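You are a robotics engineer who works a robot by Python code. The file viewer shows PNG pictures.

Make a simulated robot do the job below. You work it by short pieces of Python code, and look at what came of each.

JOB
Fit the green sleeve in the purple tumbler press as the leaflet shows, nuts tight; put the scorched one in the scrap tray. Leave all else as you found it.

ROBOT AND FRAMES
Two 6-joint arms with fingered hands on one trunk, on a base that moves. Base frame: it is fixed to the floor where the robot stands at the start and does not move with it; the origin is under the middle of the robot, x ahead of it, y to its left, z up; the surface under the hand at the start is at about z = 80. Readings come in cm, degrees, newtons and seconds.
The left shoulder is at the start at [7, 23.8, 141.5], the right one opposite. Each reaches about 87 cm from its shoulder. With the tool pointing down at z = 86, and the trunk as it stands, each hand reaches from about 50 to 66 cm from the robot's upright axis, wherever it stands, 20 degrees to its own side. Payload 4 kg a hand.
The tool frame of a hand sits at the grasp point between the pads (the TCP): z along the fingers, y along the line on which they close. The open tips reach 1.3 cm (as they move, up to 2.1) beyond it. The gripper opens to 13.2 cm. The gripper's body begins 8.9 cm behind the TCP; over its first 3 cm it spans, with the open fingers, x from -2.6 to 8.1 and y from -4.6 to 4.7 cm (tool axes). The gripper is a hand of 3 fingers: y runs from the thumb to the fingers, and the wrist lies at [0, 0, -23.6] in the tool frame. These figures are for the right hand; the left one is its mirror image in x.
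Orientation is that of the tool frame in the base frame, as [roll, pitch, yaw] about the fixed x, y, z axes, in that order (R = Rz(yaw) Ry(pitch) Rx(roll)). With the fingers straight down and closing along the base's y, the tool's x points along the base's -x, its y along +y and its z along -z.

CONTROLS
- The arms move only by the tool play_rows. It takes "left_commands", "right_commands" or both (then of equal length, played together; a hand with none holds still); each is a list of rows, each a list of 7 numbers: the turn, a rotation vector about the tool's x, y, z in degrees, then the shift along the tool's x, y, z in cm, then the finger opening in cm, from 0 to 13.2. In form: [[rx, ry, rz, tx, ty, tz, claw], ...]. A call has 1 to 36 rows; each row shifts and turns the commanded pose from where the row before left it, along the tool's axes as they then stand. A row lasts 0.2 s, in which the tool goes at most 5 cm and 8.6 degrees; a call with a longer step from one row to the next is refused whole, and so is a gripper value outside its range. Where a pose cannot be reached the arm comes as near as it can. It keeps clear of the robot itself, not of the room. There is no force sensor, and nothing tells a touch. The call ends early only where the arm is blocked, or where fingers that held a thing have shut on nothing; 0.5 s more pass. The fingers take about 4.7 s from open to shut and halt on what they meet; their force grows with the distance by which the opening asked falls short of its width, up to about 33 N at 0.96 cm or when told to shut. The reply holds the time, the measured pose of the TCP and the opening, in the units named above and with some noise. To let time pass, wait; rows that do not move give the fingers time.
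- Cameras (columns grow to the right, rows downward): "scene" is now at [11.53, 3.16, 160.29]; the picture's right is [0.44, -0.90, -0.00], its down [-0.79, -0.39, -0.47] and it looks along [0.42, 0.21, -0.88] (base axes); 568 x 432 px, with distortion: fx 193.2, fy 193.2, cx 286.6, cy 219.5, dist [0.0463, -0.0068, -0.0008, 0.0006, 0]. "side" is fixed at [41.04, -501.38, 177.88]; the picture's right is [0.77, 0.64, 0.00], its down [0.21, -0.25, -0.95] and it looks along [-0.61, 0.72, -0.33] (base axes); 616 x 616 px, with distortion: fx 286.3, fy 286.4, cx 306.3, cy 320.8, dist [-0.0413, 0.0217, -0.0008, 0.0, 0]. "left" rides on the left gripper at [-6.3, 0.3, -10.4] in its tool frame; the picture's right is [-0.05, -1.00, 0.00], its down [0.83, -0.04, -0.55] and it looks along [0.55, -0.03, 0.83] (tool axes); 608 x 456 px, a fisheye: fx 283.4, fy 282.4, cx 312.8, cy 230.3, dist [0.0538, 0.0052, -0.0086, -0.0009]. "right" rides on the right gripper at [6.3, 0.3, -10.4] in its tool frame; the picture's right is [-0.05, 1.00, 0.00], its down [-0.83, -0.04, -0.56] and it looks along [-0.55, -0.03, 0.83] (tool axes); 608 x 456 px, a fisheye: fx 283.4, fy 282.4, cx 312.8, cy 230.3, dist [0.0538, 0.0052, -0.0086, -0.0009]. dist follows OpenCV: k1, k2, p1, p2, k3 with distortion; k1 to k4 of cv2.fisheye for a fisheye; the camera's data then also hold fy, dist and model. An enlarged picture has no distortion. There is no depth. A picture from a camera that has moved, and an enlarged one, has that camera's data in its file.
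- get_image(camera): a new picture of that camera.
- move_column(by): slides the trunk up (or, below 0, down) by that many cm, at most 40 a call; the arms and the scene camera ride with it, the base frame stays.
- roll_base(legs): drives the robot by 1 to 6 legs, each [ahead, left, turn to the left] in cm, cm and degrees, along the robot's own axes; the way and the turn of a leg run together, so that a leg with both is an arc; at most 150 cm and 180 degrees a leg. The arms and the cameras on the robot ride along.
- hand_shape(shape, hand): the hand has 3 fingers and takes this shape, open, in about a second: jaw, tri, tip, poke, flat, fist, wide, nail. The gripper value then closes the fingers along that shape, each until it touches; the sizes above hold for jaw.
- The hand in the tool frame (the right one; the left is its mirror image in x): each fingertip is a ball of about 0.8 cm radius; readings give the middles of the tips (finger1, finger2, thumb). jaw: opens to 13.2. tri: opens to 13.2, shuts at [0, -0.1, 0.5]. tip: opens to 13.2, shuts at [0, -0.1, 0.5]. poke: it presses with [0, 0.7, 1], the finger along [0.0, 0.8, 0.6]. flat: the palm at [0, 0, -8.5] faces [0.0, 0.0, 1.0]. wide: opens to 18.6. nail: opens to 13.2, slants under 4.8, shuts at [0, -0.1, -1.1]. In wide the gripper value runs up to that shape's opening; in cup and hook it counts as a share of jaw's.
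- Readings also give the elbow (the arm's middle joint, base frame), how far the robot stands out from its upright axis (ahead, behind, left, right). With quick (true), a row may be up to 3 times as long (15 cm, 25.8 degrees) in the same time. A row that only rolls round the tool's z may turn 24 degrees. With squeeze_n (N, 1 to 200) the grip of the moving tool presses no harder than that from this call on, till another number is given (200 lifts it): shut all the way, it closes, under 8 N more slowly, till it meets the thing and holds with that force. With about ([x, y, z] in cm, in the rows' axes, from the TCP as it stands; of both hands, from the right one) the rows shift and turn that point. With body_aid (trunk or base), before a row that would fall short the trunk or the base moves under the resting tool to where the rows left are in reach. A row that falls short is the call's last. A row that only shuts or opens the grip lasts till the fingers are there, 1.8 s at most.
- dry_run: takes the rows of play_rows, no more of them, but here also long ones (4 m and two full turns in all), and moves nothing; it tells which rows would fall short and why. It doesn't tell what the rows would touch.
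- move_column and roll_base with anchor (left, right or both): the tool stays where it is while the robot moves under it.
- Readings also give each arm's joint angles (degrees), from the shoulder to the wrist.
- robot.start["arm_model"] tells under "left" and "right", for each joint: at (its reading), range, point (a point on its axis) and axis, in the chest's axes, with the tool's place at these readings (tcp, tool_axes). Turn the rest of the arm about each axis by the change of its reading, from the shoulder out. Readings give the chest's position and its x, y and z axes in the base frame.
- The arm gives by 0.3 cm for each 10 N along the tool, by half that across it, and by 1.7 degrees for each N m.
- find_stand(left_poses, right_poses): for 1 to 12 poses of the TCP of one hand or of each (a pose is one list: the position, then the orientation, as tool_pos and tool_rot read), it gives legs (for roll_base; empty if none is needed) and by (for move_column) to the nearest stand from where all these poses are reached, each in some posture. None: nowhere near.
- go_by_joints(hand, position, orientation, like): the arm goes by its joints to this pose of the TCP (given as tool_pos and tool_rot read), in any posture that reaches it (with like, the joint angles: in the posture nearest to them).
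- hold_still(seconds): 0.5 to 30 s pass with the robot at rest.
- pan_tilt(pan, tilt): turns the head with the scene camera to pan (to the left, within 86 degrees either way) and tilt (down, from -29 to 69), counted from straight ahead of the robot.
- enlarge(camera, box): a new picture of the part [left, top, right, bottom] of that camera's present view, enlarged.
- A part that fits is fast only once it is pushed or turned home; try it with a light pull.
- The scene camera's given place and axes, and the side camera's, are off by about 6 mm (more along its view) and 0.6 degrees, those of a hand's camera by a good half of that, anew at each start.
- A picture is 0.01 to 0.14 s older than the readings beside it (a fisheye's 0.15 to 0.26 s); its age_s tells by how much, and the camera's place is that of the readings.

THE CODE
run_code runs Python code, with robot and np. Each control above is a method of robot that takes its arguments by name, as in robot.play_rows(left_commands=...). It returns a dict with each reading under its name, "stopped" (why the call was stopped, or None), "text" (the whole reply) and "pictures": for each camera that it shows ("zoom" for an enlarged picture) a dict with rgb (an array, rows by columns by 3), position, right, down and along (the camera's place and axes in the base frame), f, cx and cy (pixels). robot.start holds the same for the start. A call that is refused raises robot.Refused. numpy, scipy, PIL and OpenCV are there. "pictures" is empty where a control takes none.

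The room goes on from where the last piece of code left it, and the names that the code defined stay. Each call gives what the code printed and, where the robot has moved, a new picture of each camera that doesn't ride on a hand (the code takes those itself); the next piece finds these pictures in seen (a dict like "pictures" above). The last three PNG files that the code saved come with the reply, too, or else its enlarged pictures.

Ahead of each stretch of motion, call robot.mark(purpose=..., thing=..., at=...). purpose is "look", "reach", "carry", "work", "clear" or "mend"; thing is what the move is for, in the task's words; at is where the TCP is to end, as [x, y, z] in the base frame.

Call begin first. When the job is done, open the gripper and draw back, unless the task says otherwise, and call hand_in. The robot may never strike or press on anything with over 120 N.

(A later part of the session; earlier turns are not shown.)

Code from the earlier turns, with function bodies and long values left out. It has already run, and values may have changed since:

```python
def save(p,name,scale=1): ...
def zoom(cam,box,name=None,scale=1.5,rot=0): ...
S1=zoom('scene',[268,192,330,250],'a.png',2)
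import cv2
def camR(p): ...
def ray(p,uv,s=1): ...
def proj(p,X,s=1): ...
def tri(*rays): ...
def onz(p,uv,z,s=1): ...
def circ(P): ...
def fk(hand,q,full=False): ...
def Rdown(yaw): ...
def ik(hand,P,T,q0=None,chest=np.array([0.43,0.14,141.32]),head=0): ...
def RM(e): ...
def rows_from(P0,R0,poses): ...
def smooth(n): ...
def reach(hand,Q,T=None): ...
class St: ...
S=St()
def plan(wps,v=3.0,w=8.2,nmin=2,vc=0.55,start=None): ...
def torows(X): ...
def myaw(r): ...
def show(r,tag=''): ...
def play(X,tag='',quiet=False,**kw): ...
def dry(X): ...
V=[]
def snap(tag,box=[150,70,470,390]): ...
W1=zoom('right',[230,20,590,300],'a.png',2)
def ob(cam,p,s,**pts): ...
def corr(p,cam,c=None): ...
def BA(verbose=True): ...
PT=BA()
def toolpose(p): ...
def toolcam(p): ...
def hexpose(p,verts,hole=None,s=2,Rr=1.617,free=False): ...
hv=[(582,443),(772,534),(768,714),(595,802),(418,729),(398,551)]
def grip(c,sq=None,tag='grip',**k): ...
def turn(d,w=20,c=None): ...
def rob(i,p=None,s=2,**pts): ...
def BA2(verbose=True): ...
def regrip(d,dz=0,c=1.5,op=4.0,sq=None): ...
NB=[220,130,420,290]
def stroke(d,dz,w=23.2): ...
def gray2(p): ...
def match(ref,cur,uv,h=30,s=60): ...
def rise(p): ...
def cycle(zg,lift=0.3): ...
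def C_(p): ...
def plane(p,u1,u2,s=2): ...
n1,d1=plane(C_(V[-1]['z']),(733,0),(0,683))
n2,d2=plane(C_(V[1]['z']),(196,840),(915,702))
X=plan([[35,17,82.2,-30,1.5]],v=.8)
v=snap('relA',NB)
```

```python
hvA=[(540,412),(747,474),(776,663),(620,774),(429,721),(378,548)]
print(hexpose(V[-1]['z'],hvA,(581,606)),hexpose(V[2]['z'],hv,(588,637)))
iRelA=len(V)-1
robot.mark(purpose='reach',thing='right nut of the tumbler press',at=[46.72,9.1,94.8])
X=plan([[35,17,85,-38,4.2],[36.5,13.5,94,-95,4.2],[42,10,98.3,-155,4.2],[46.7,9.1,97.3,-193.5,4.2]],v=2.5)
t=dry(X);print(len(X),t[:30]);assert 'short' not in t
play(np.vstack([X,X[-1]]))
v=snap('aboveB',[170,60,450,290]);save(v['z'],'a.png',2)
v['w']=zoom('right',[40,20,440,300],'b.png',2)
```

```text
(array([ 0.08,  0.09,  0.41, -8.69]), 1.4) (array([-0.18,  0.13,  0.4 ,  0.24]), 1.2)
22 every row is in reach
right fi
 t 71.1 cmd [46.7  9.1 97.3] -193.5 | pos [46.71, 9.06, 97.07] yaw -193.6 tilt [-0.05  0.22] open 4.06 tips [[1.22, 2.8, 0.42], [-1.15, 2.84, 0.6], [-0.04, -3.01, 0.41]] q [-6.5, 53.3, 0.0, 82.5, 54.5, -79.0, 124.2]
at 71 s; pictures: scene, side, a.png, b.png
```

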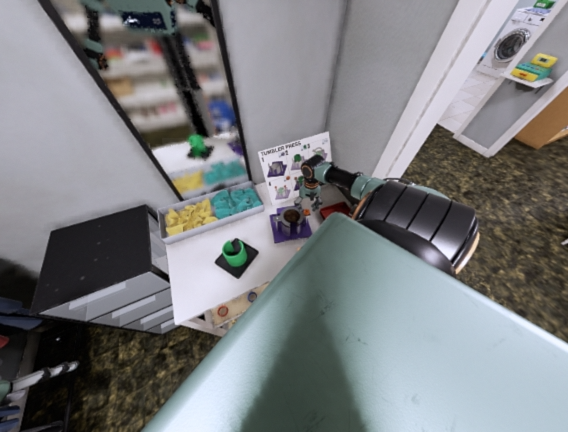

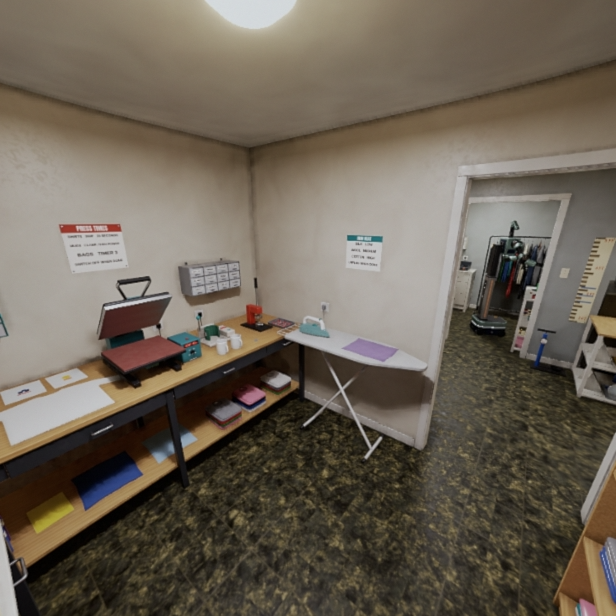

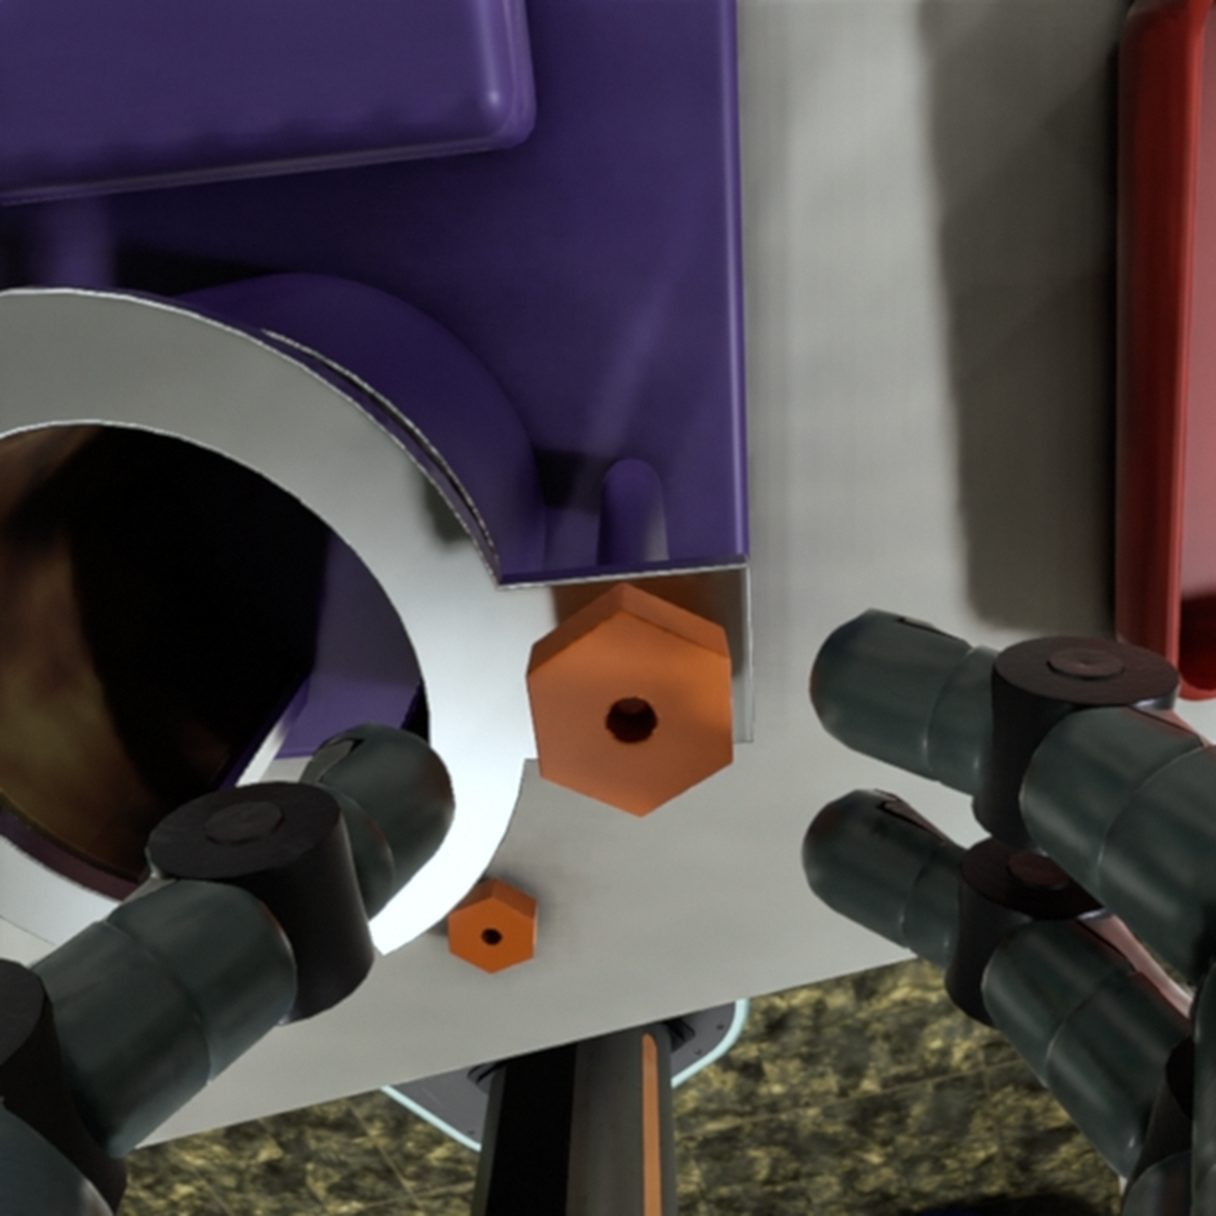

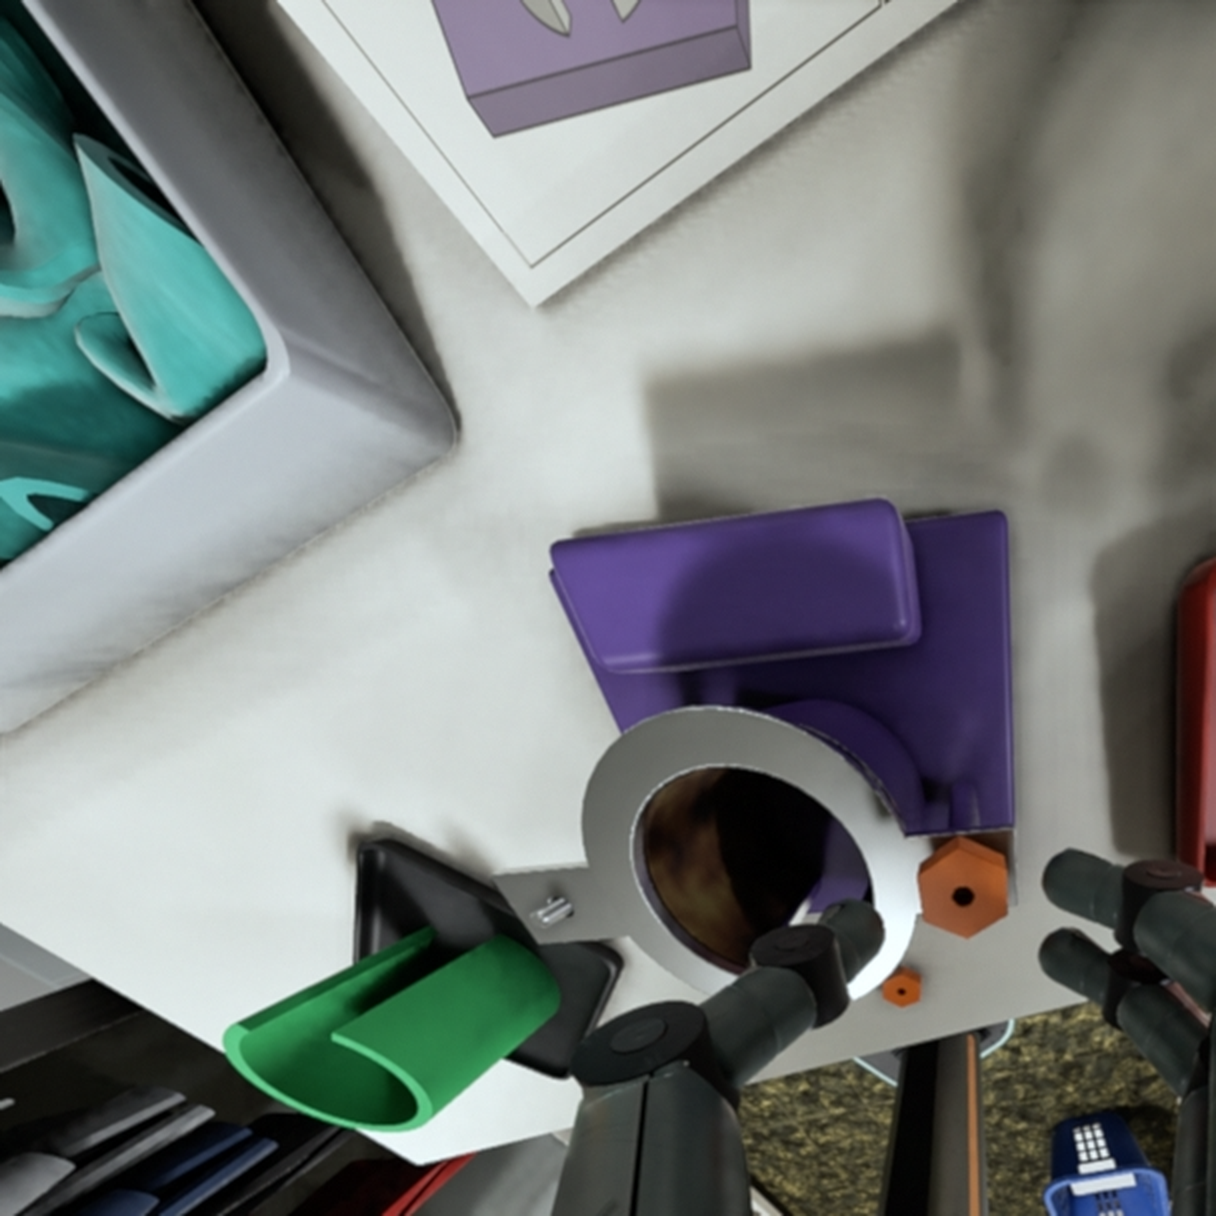

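```python
iB=len(V)-1
rob(iB,B=(631,720),rtb=(748,567),pA=(491,936))
rob(iB,V[iB]['w'],leaf=(537,307),ltb=(492,875),ltf=(538,944))
rob(iRelA,pA=(581,606));rob(1,W1,leaf=(165,295),rtb=(668,853))
P2=BA2()
hvB=[(625,612),(731,660),(732,763),(640,817),(541,777),(527,677)]
for Rr in (1.55,1.617):
    print(hexpose(V[iB]['z'],hvB,(631,720),Rr=Rr),hexpose(V[2]['z'],hv,(588,637),Rr=Rr))
```

```text
[ 0.03  0.27  0.17 -0.01 -0.44 -0.  ] [  5.98   0.31 -10.41]
{'A': array([49.57, 23.22, 95.02]), 'B': array([46.69,  9.04, 95.  ]), 'leaf': array([67.45, 19.29, 80.5 ]), 'li': array([44.95, 18.38, 93.29]), 'lo': array([43.57, 19.29, 93.09]), 'ltb': array([51.31, 24.67, 93.18]), 'ltbi': array([50.58, 21.17, 93.29]), 'ltf': array([48.6 , 25.24, 93.26]), 'ltfi': array([47.85, 21.7 , 93.21]), 'pA': array([34.77, 17.31, 82.07]), 'ri': array([44.18, 15.34, 93.23]), 'ro': array([42.72, 14.95, 93.31]), 'rtb': array([47.67,  7.04, 93.27]), 'tFR': array([ 29.26, -23.94,  80.26])}
way1 [ 51.59  33.95 103.07] [ 51.3   33.61 103.11] [ 0.03 -0.05  0.    0.   -0.   -0.07]
aboveA [49.5 23.5 99.5] [49.21 23.17 99.66] [ 0.01  0.03 -0.02  0.03 -0.05 -0.04]
atA [49.56 23.29 94.95] [49.57 23.32 94.88] [ 0.01 -0.01 -0.01 -0.01 -0.01  0.  ]
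A90 [49.56 23.29 94.95] [49.49 23.15 94.85] [-0.03  0.01 -0.01 -0.   -0.01  0.03]
A282 [49.56 23.29 94.95] [49.65 23.32 94.9 ] [-0.06  0.08  0.   -0.   -0.01 -0.  ]
relA [35.  17.  82.1] [34.99 17.1  81.91] [-0.02 -0.03  0.   -0.    0.   -0.  ]
aboveB [46.7  9.1 97.3] [46.71  9.04 97.07] [ 0.05 -0.02  0.03  0.01  0.1   0.12]
[(4, 'ltf', 1.3)]
(array([-0.12,  0.02,  2.23, -1.37]), 1.0) (array([-0.02,  0.11, -0.05,  0.44]), 1.3)
(array([-0.38,  0.01,  2.78, -1.37]), 1.0) (array([-0.28,  0.11,  0.4 ,  0.44]), 1.3)
at 71 s; pictures: none, as the robot has not moved
```

```python
RR=1.55
X=plan([[46.63,9.1,94.85,-192,4.1]],v=1.0)
play(np.vstack([X,X[-1]]))
v=snap('atB',NB);save(v['z'],'a.png',2);iAtB=len(V)-1
def hole(p,guess=(590,640)):
    c=gray2(p).astype(int);u,v_=guess;sub=c[v_-110:v_+110,u-110:u+110,0]
    thr=(np.median(sub)*.62);m=(sub<thr).astype(np.uint8)
    n,l,st,ce=cv2.connectedComponentsWithStats(m);k=1+np.argmax(st[1:,4]);return ce[k]+[u-110,v_-110],st[k,2:5]
h=hole(v['z']);print(h,hole(V[2]['z']))
assert abs(h[0][0]-585)<25 and abs(h[0][1]-645)<30
robot.mark(purpose='work',thing='right nut of the tumbler press',at=[46.63,9.1,95.5])
grip(1.5,28)
X=plan([[46.63,9.1,94.87,-160,1.5],[46.63,9.1,94.95,90.7,1.5]],w=20)
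play(np.vstack([X,X[-1]]))
v=snap('B283',NB);save(v['z'],'b.png',2)
```

```text
t 72.0 cmd [46.63  9.1  94.85] -192.0 | pos [46.84, 9.05, 94.67] yaw -192.0 tilt [-0.15  0.24] open 4.06 tips [[1.22, 2.8, 0.42], [-1.15, 2.84, 0.6], [-0.04, -3.01, 0.41]] q [-4.7, 49.3, 0.0, 78.5, 50.9, -77.9, 119.8] 
(array([573.01, 640.31]), array([  96,   82, 6092], dtype=int32)) (array([587.71, 635.97]), array([  94,   81, 5956], dtype=int32))
grip t 73.6 cmd [46.63  9.1  94.85] -192.0 | pos [46.67, 9.16, 94.67] yaw -192.1 tilt [-0.15  0.24] open 2.16 tips [[1.22, 1.84, 0.52], [-1.15, 1.84, 0.48], [0.03, -1.8, 0.33]] q [-4.7, 49.3, 0.0, 78.6, 50.8, -77.9, 120.0] 
 t 77.2 cmd [46.63  9.1  94.95] 90.7 | pos [46.78, 9.15, 94.7] yaw 90.6 tilt [-0.1 -0.1] open 2.15 tips [[1.22, 1.84, 0.52], [-1.15, 1.84, 0.48], [0.03, -1.8, 0.33]] q [-4.7, 49.3, 0.0, 78.8, 50.6, -78.0, -162.6]
at 77 s; pictures: scene, side, a.png, b.png
```

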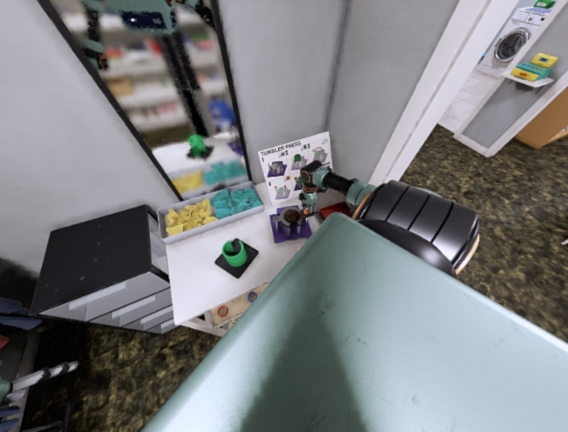

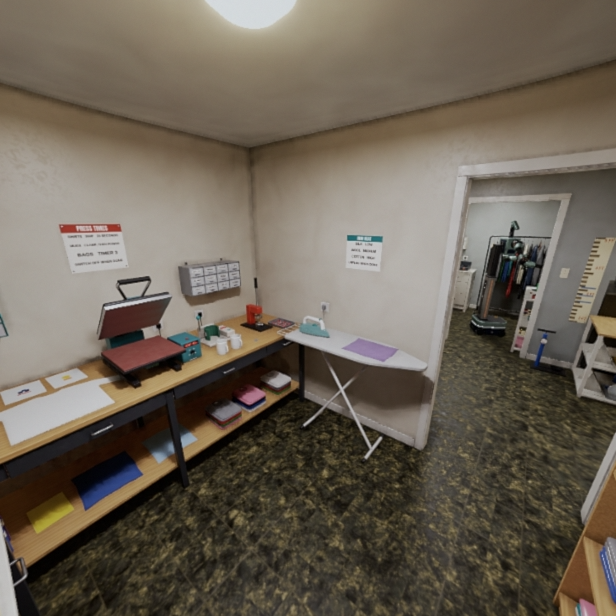

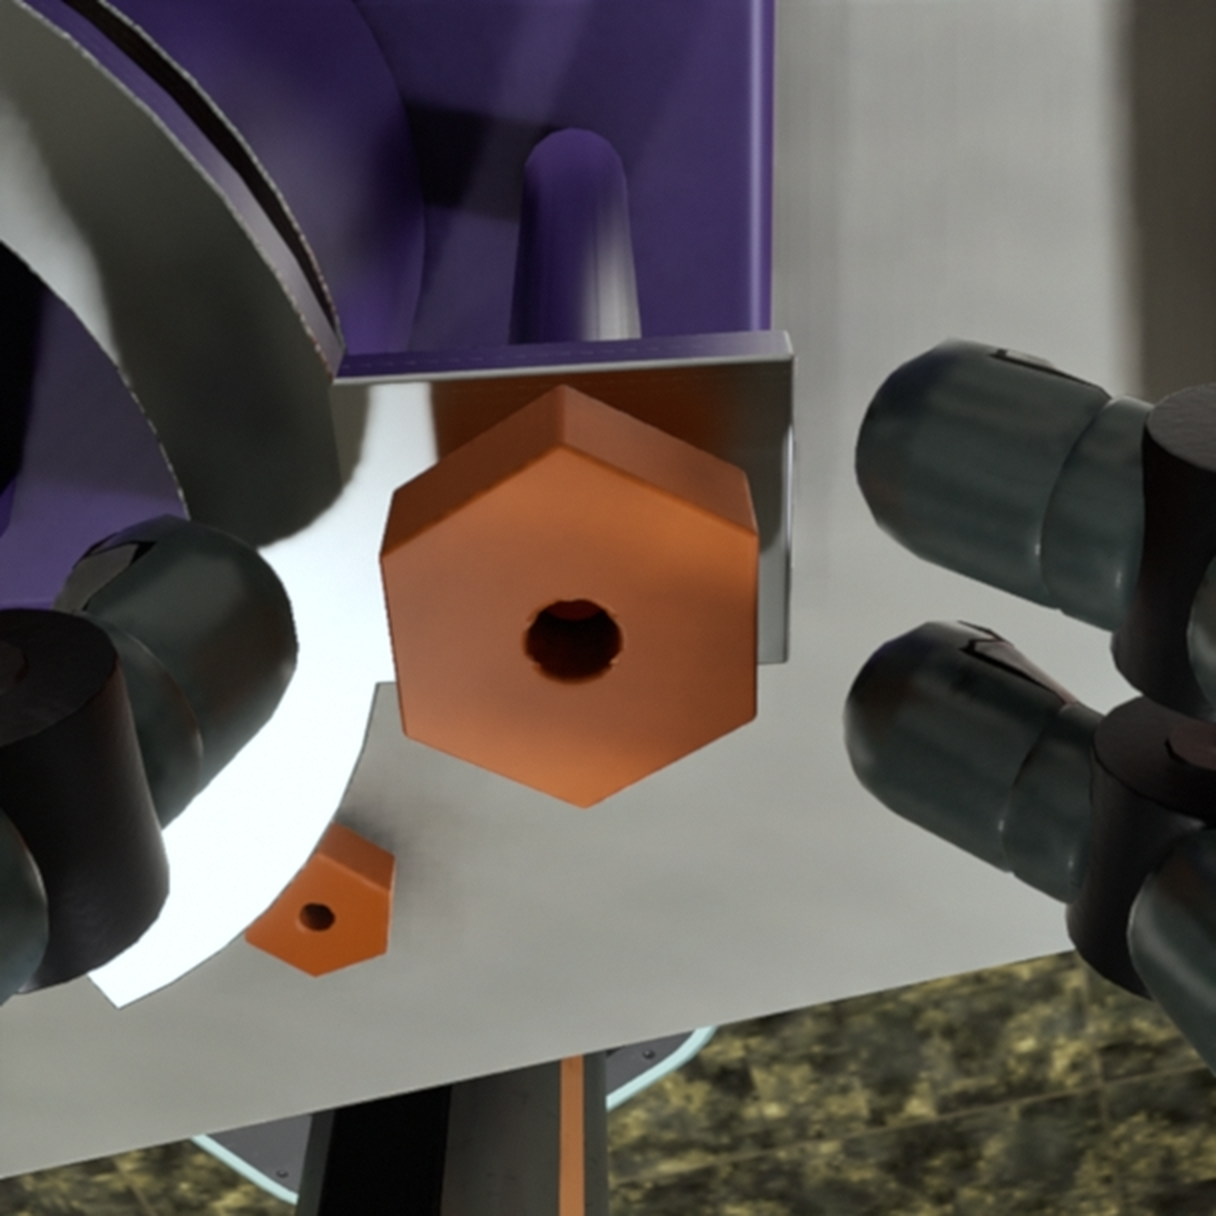

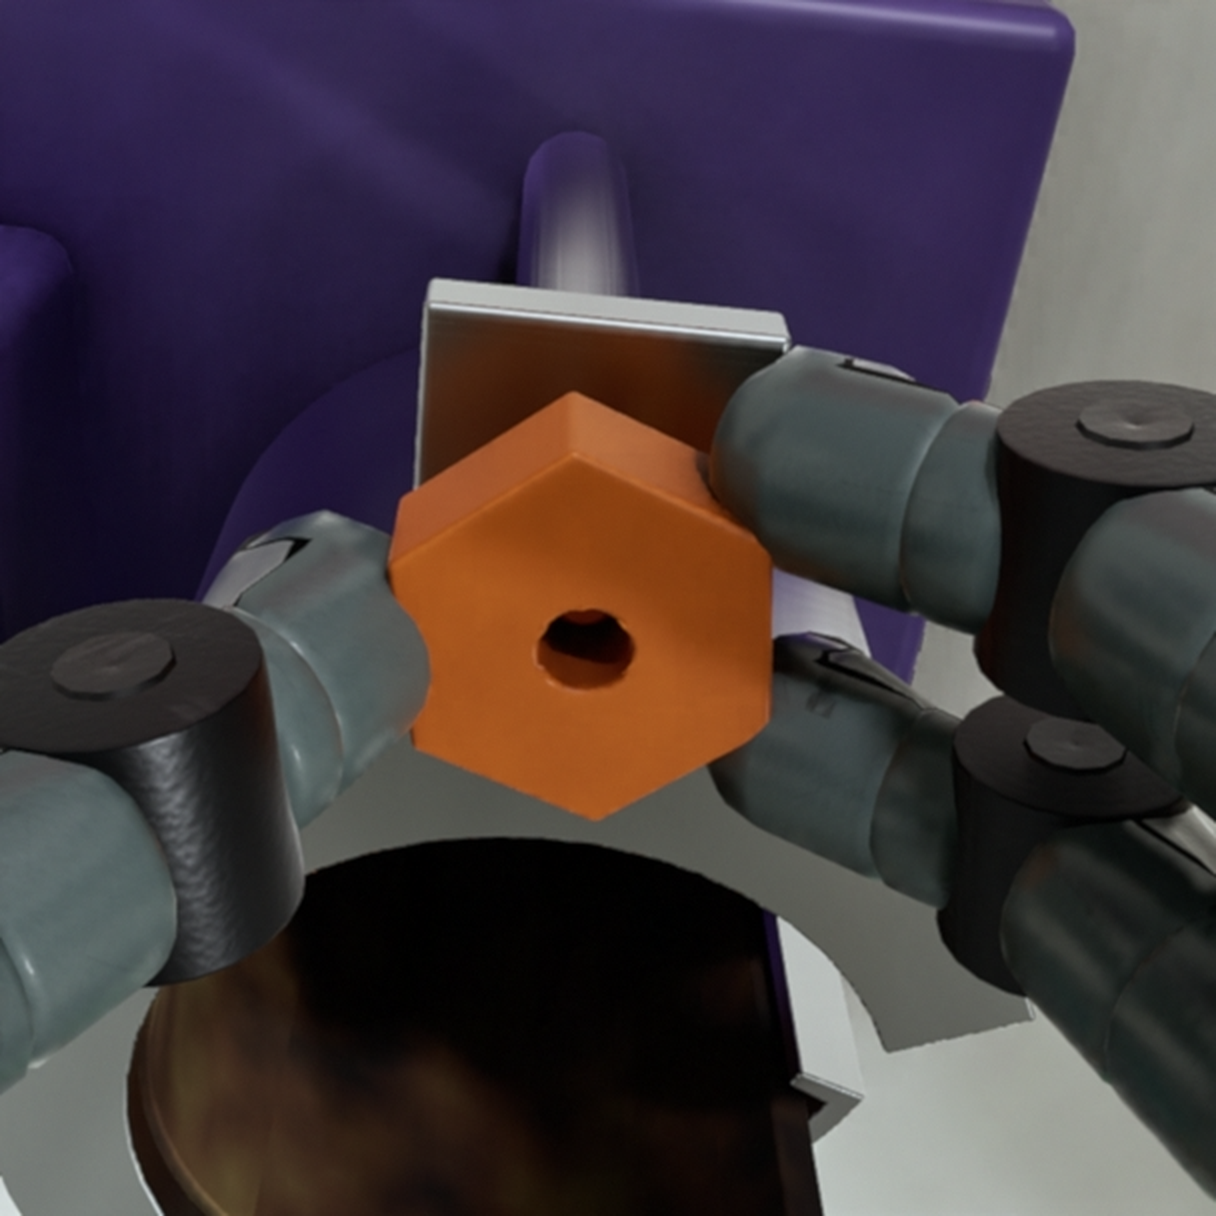

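```python
REF=gray2(V[-1]['z']);RP=[(597,820),(428,292),(775,322)];iB283=len(V)-1
def stroke(d,dz,w=23.2,**kw):
    X=plan([[*S.P,S.yaw+d,S.c]],w=w);X[:,2]+=dz*(X[:,3]-S.yaw)/d
    return play(np.vstack([X,X[-1]]),'stroke',**kw)
def cycle(zg,lift=0.3,d=300,sq=15,back=None):
    back=d if back is None else back
    X=[[*S.P,S.yaw,4.0]]
    Y=plan([[*S.P,S.yaw-back,4.0]],w=23.2,start=X[0]);Y[:,2]+=(zg-S.P[2])*(Y[:,3]-S.yaw)/-back
    play(X+list(Y)+[[*Y[-1,:4],1.5]],quiet=True,squeeze_n=sq)
    return stroke(d,lift)
turned=283;hprev=0
for i in range(4):
    cycle(94.85+turned/3000,.18 if i<2 else .35);turned+=300
    v=snap('B%d'%turned,NB);h,m=rise(v['z']);print(turned,h,m)
    save(v['z'],'a.png',1.5)
    d=h-hprev;hprev=h
    if d>.24 or d<.02: break
S6=zoom('scene',[275,185,315,225],'b.png',2)
```

```text
stroke t 86.2 cmd [46.63  9.1  95.12] 90.7 | pos [46.82, 9.04, 95.19] yaw 90.8 tilt [-0.3  0.1] open 2.12 tips [[1.25, 1.76, 0.56], [-1.19, 1.76, 0.54], [0.0, -1.95, 0.41]] q [-4.7, 49.7, 0.0, 79.0, 51.0, -78.2, -162.7] 
583 -0.117 [([-6, -12], 0.98), ([10, -11], 0.99), ([0, 1], 0.99)]
at 86 s; pictures: scene, side, a.png, b.png
```

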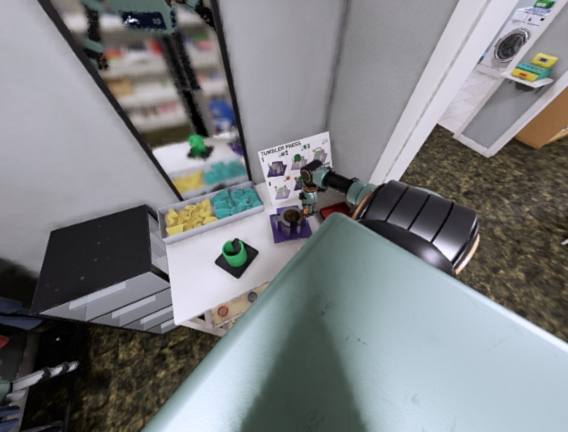

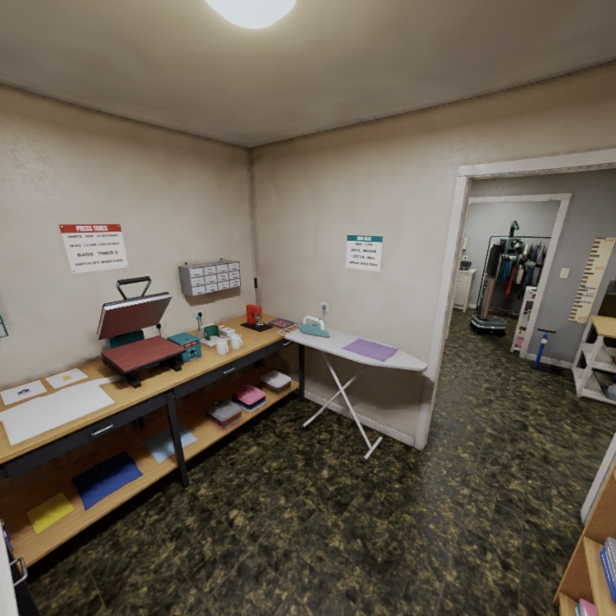

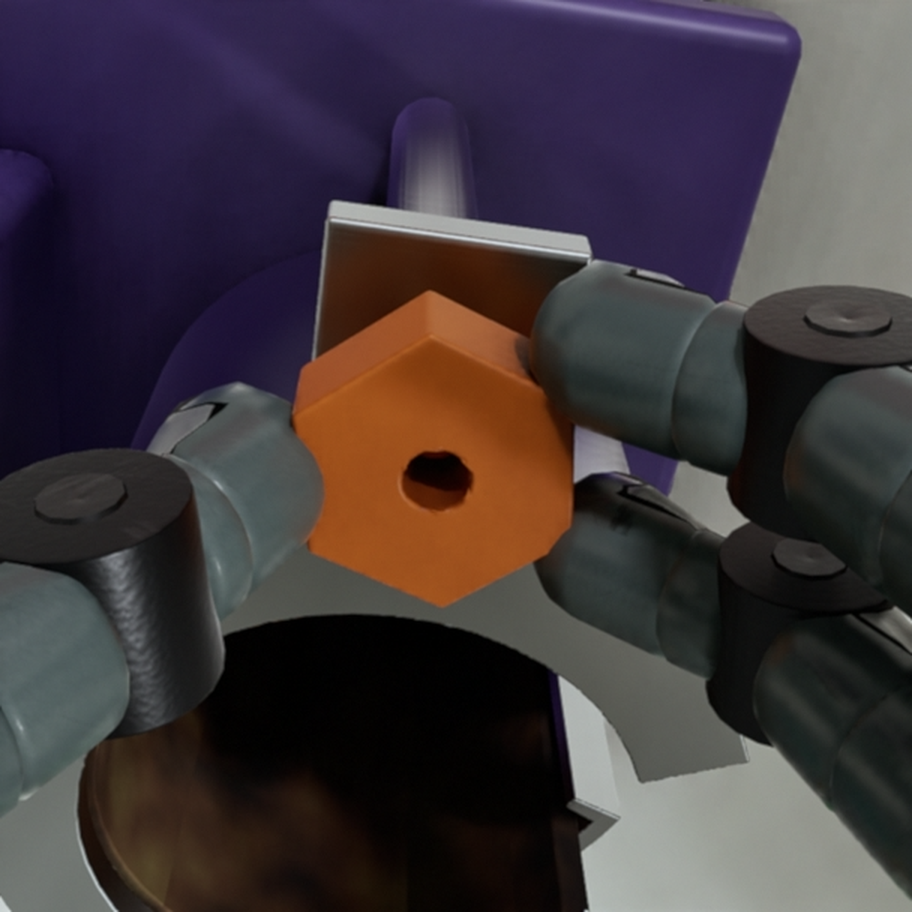

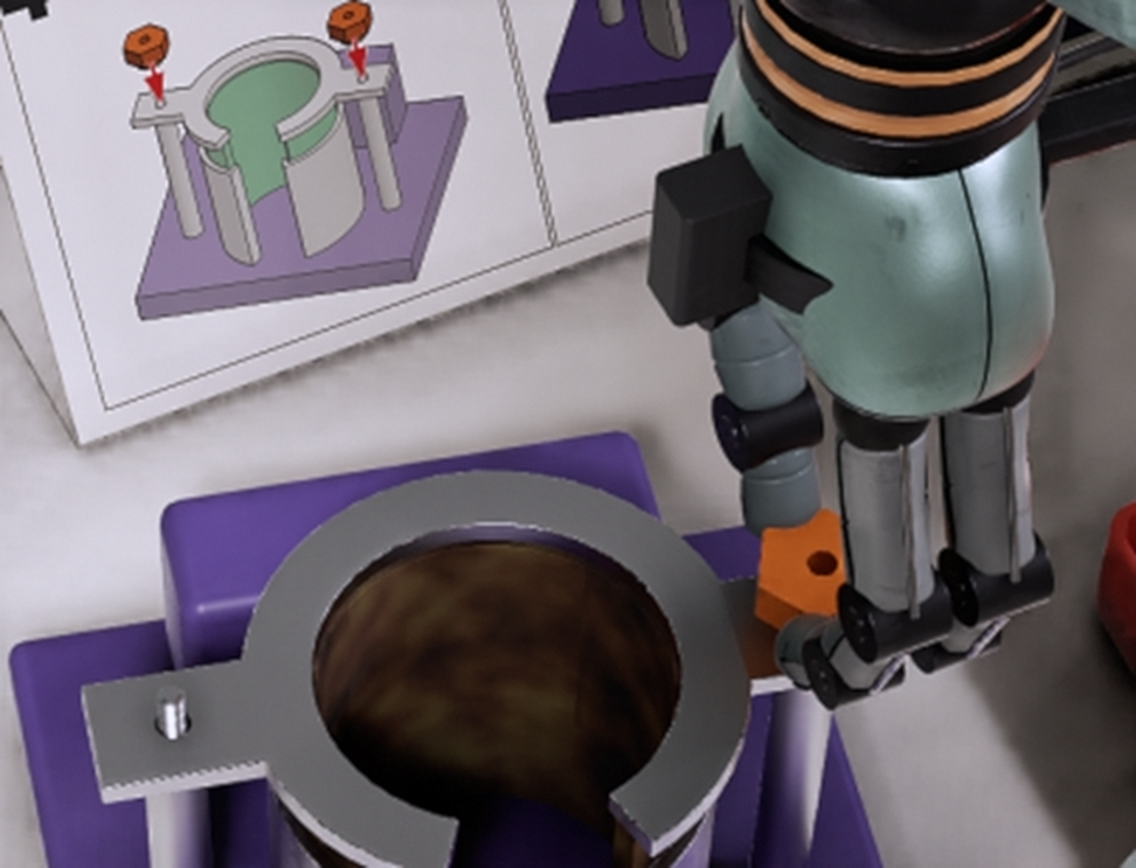

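```python
REF=gray2(V[-1]['z']);RP=[(591,808),(438,281),(775,323)]
SREF=gray2(S6)
def up4(p): return cv2.resize(p['rgb'],None,fx=6,fy=6,interpolation=cv2.INTER_CUBIC)
SREF=up4(S6)
def srise():
    p=zoom('scene',[275,185,315,225],'b.png',2);c=up4(p)
    a=match(SREF,c,(823*3,563*3),54,90);b=match(SREF,c,(172*3,715*3),100,40)
    return round(-(a[0][1]-b[0][1])/3/31,3),a,b
hprev=0
for i in range(3):
    cycle(94.85+turned/3000,.18 if turned<800 else .35);turned+=300
    v=snap('B%d'%turned,NB);h,m=rise(v['z']);sr=srise();print(turned,h,m,sr)
    save(v['z'],'a.png',1.5)
    d=sr[0]-hprev;hprev=sr[0]
    if d>.22 or d<.02: break
```

```text
stroke t 95.1 cmd [46.63  9.1  95.22] 90.7 | pos [46.7, 9.21, 94.94] yaw 90.7 tilt [-0.3 -0. ] open 2.14 tips [[1.25, 1.76, 0.56], [-1.19, 1.76, 0.54], [0.0, -1.95, 0.41]] q [-4.7, 49.6, 0.0, 78.9, 50.9, -78.3, -162.6] 
883 0.025 [([1, 6], 0.96), ([2, 2], 1.0), ([1, 7], 0.95)] (np.float64(0.075), (array([ 1, -7]), 1.0), (array([0, 0]), 0.99))
stroke t 103.9 cmd [46.63  9.1  95.49] 90.7 | pos [46.68, 9.04, 95.04] yaw 90.7 tilt [-0.3 -0. ] open 2.22 tips [[1.25, 1.76, 0.56], [-1.25, 1.9, 0.51], [-0.06, -1.91, 0.26]] q [-5.0, 50.0, 0.0, 79.5, 51.3, -78.3, -162.3] 
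1183 0.008 [([16, -3], 0.91), ([0, -1], 0.99), ([-2, -6], 0.97)] (np.float64(0.151), (array([  6, -10]), 0.99), (array([1, 4]), 0.99))
stroke t 113.6 cmd [46.63  9.1  95.59] 90.7 | pos [46.73, 9.18, 95.32] yaw 90.6 tilt [-0.   0.2] open 2.09 tips [[1.23, 1.76, 0.54], [-1.19, 1.93, 0.6], [0.02, -1.94, 0.45]] q [-5.2, 50.4, 0.0, 79.7, 51.8, -78.1, -162.0] 
1483 0.183 [([60, -14], 0.9), ([11, -27], 0.99), ([0, -23], 0.96)] (np.float64(0.323), (array([-11, -30]), 0.99), (array([-1,  0]), 0.99))
at 114 s; pictures: scene, side, b.png, a.png
```

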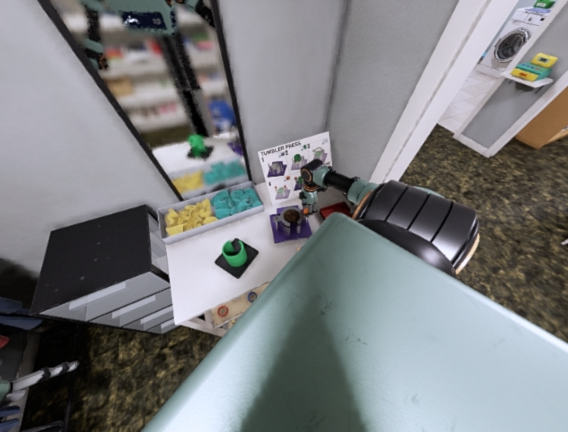

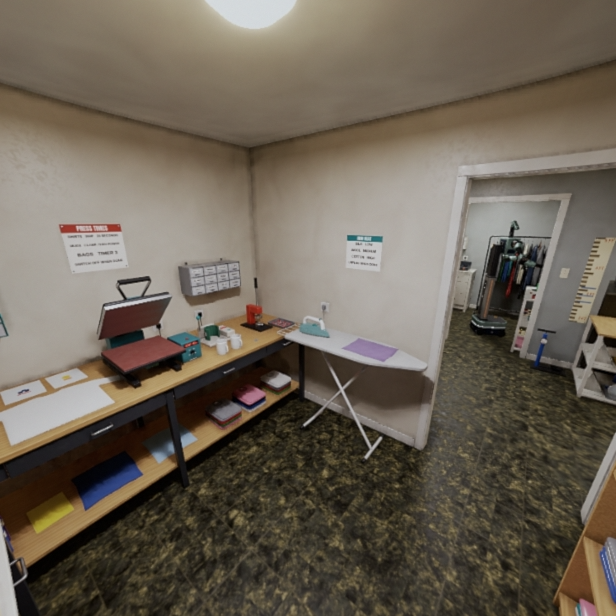

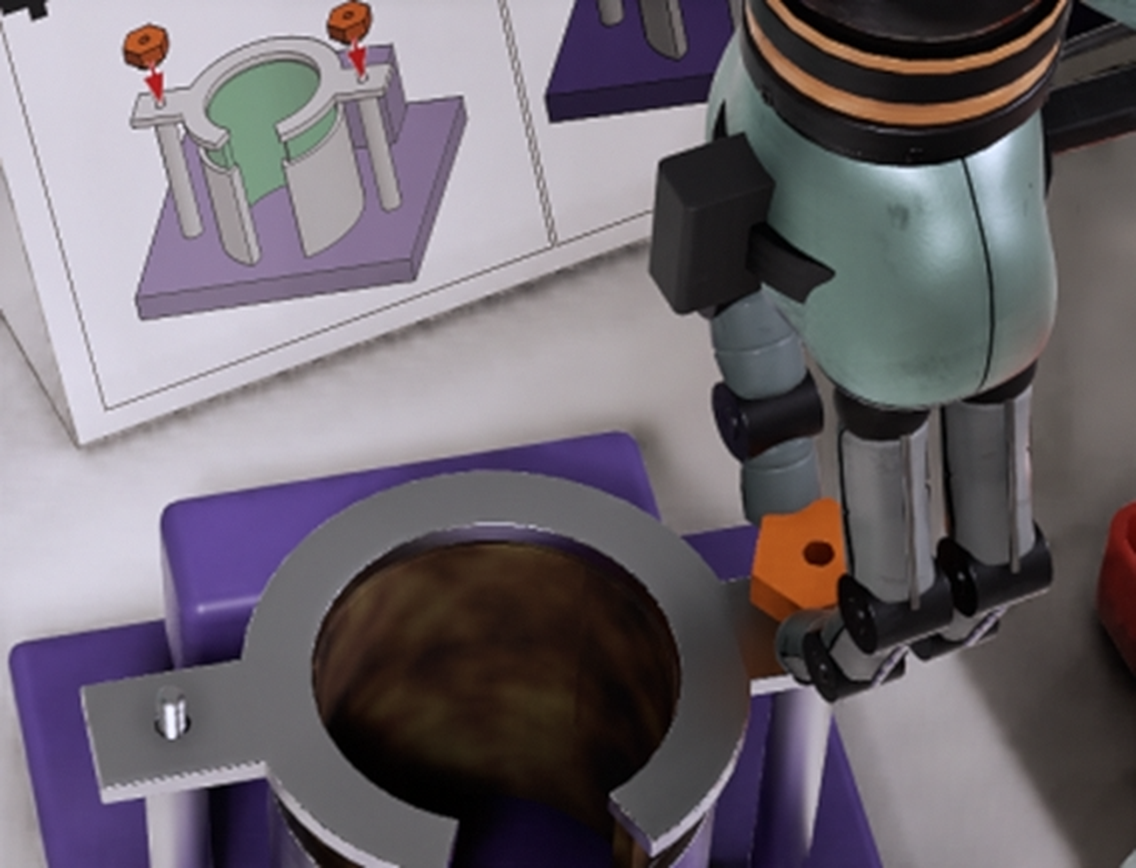

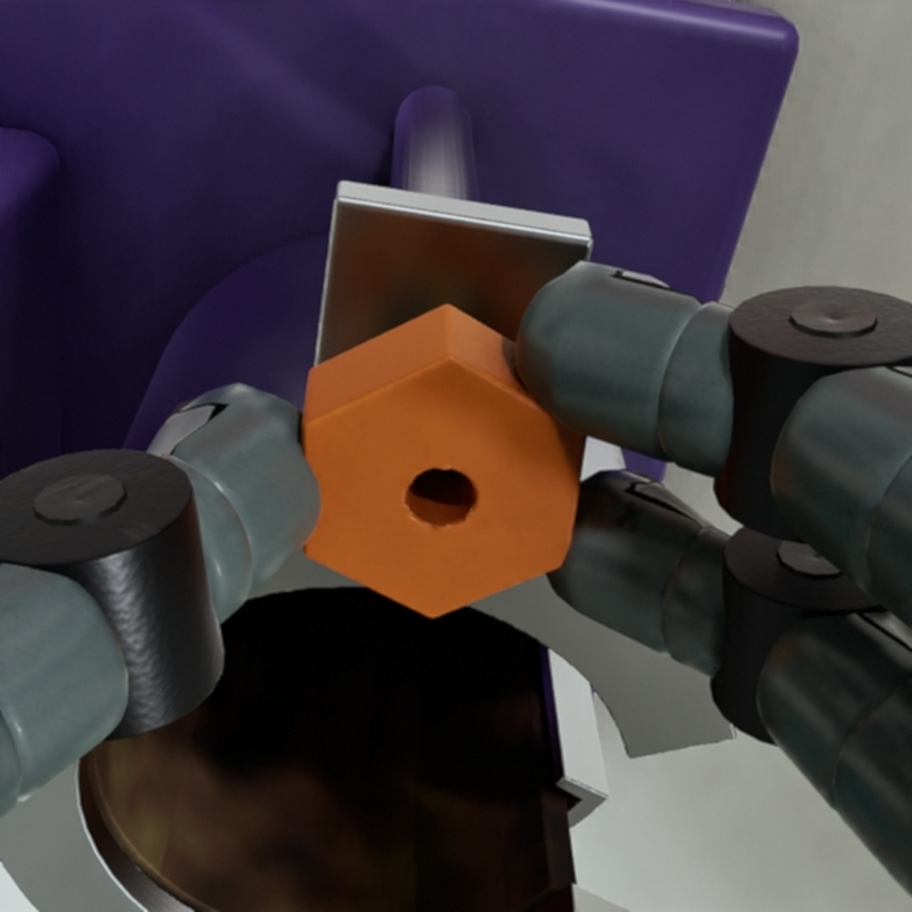

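```python
robot.mark(purpose='carry',thing='right nut',at=[34.5,9.5,82])
play(plan([[46.63,9.1,96.7,S.yaw,1.5]],v=.4),squeeze_n=8)
v=snap('Blift',NB);save(v['z'],'a.png',2);print(srise())
```

```text
t 114.9 cmd [46.63  9.1  96.7 ] 90.7 | pos [46.78, 9.12, 96.44] yaw 90.6 tilt [-0.   0.2] open 2.16 tips [[1.23, 1.76, 0.54], [-1.16, 1.86, 0.49], [0.02, -1.94, 0.45]] q [-6.2, 52.2, 0.0, 81.7, 53.5, -78.6, -160.6] 
(np.float64(0.215), (array([ 90, -20]), 0.53), (array([1, 0]), 0.98))
at 115 s; pictures: scene, side, a.png, b.png
```

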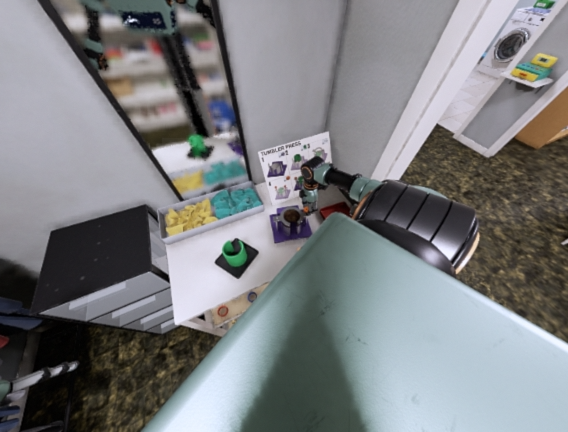

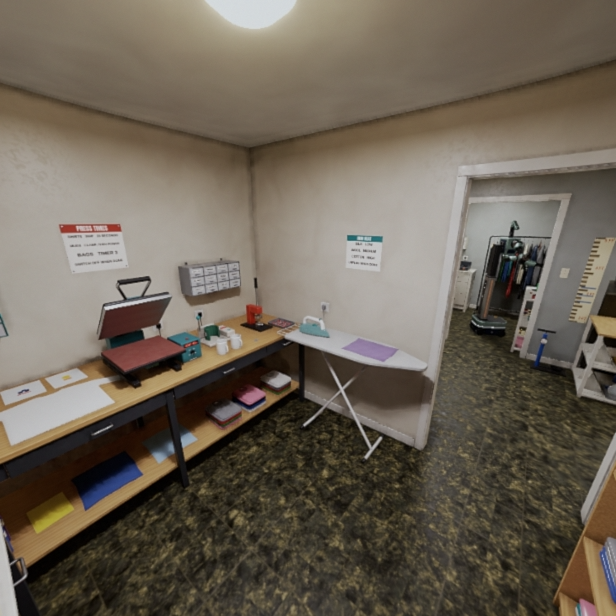

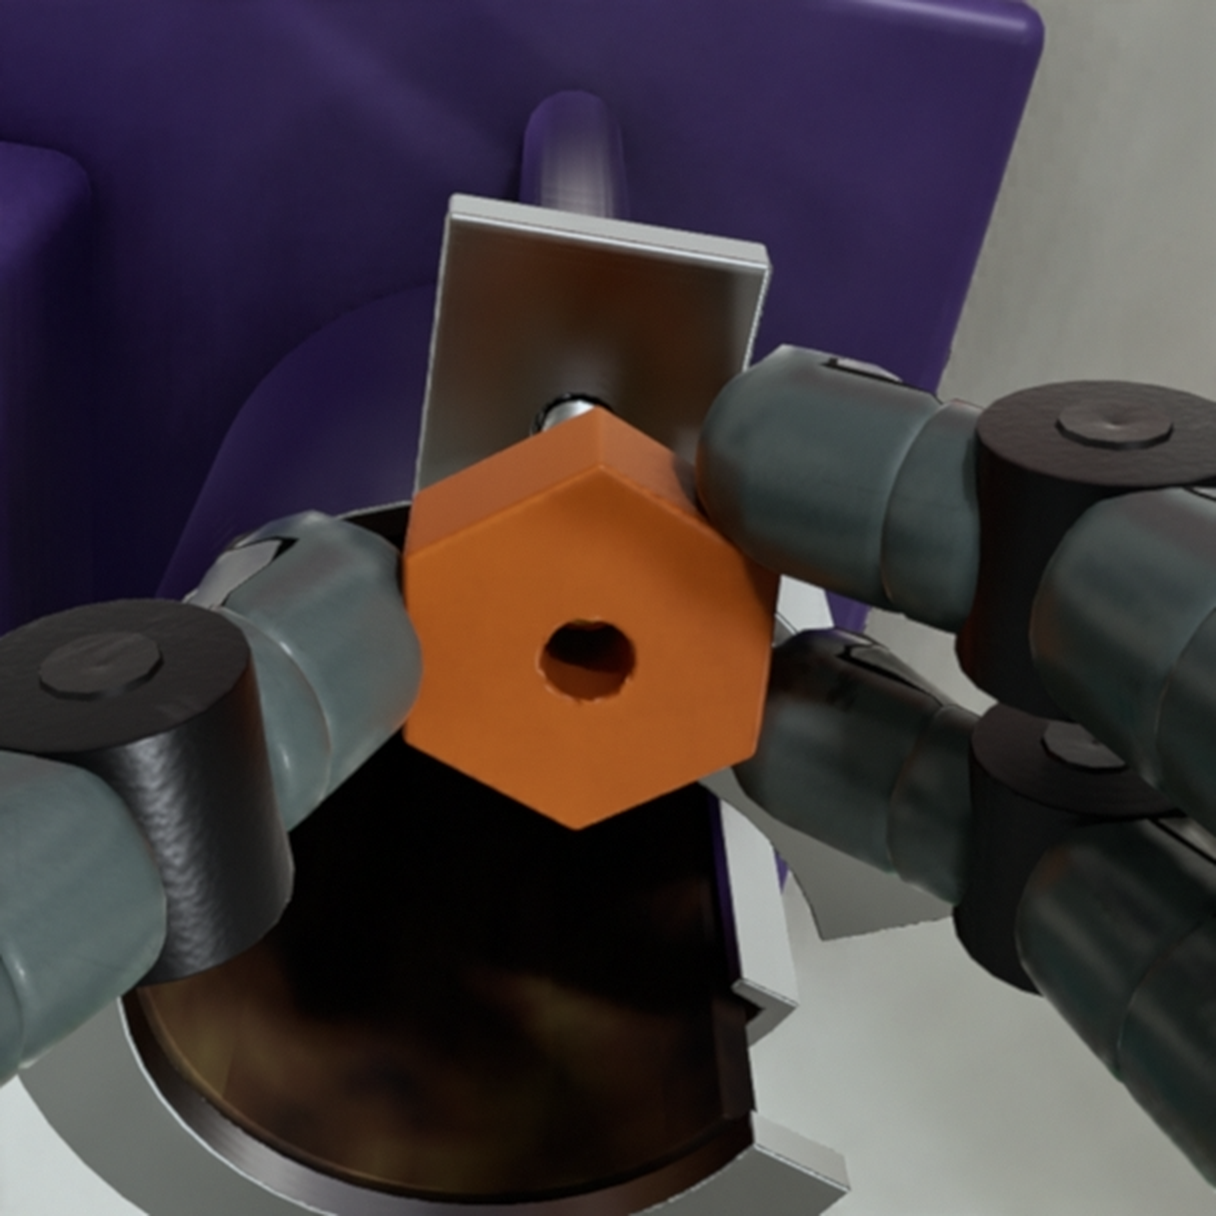

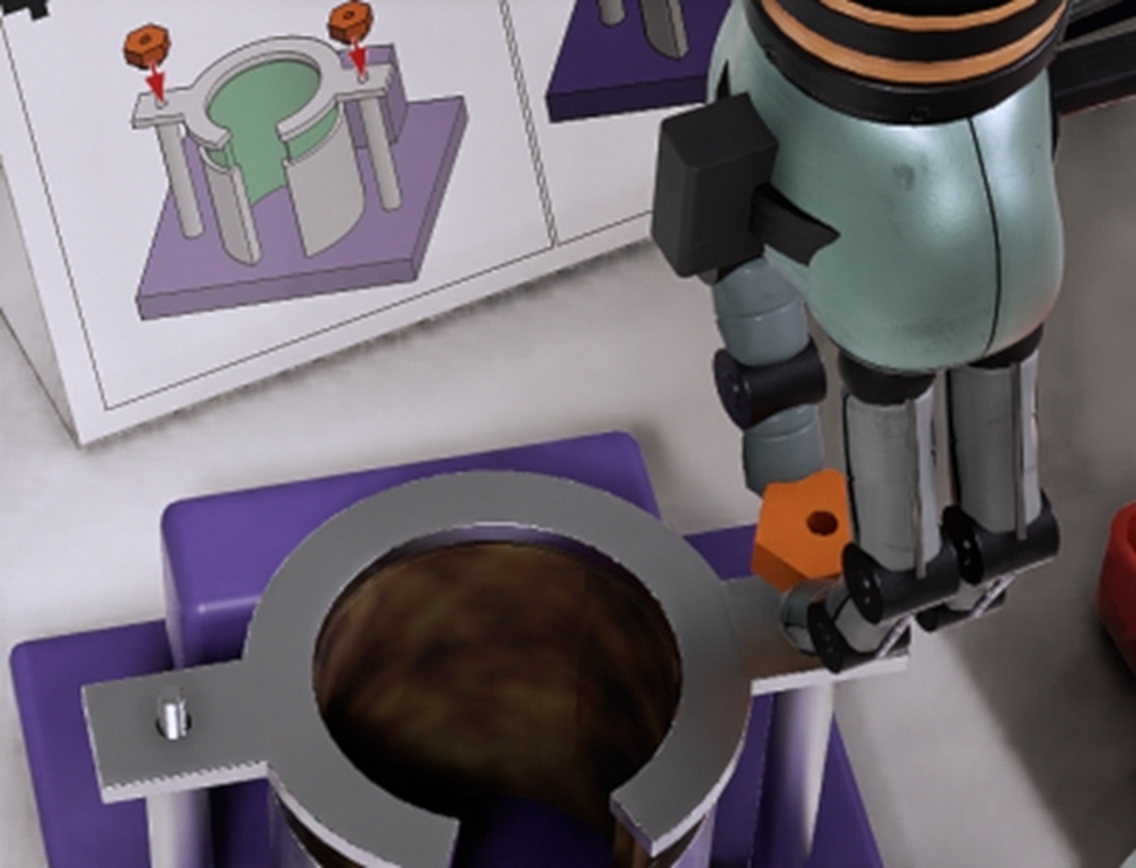

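```python
hp=hexpose(V[-1]['z'],[(601,467),(779,578),(756,753),(576,830),(405,740),(407,560)],(587,659),Rr=RR,free=True);print(hp)
print(hexpose(V[iRelA]['z'],hvA,(581,606),Rr=RR))
zset=82.12+max(-.35,min(0,hp[0][2]))
X=plan([[46.6,9.1,97.6,88,1.5],[40,8.5,96.5,66,1.5],[35,9.3,90,45,1.5],[34.5,9.5,84,32,1.5]],v=2.5)
X2=plan([[34.5,9.5,zset,32,1.5]],v=.8,start=X[-1])
X=np.vstack([X,X2,X2[-1]])
t=dry(X);print(len(X),t[:30]);assert 'short' not in t
play(X)
v=snap('setB',NB);save(v['z'],'a.png',1.5)
robot.mark(purpose='clear',thing='right nut',at=[34.5,9.5,zset])
grip(4.2)
v=snap('relB',NB);save(v['z'],'b.png',2);iRelB=len(V)-1
```

```text
(array([-0.15,  0.1 , -0.19,  6.15,  0.62, -0.45]), 1.2)
(array([ 0.23,  0.07, -0.04, -8.49]), 1.5)
16 every row is in reach
right fi
 t 119.1 cmd [34.5   9.5  81.93] 32.0 | pos [34.54, 9.75, 81.8] yaw 32.0 tilt [-0.16  0.25] open 2.19 tips [[1.2, 1.87, 0.48], [-1.16, 1.86, 0.49], [0.0, -1.84, 0.29]] q [-18.5, 37.0, 0.0, 76.6, 41.1, -61.0, -104.6] 
grip t 120.3 cmd [34.5   9.5  81.93] 32.0 | pos [34.57, 9.58, 81.8] yaw 32.0 tilt [-0.16  0.25] open 4.18 tips [[1.11, 2.9, 0.49], [-1.3, 2.89, 0.64], [0.08, -2.87, 0.36]] q [-18.5, 37.0, 0.0, 76.5, 41.0, -60.9, -104.6]
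at 120 s; pictures: scene, side, a.png, b.png
```

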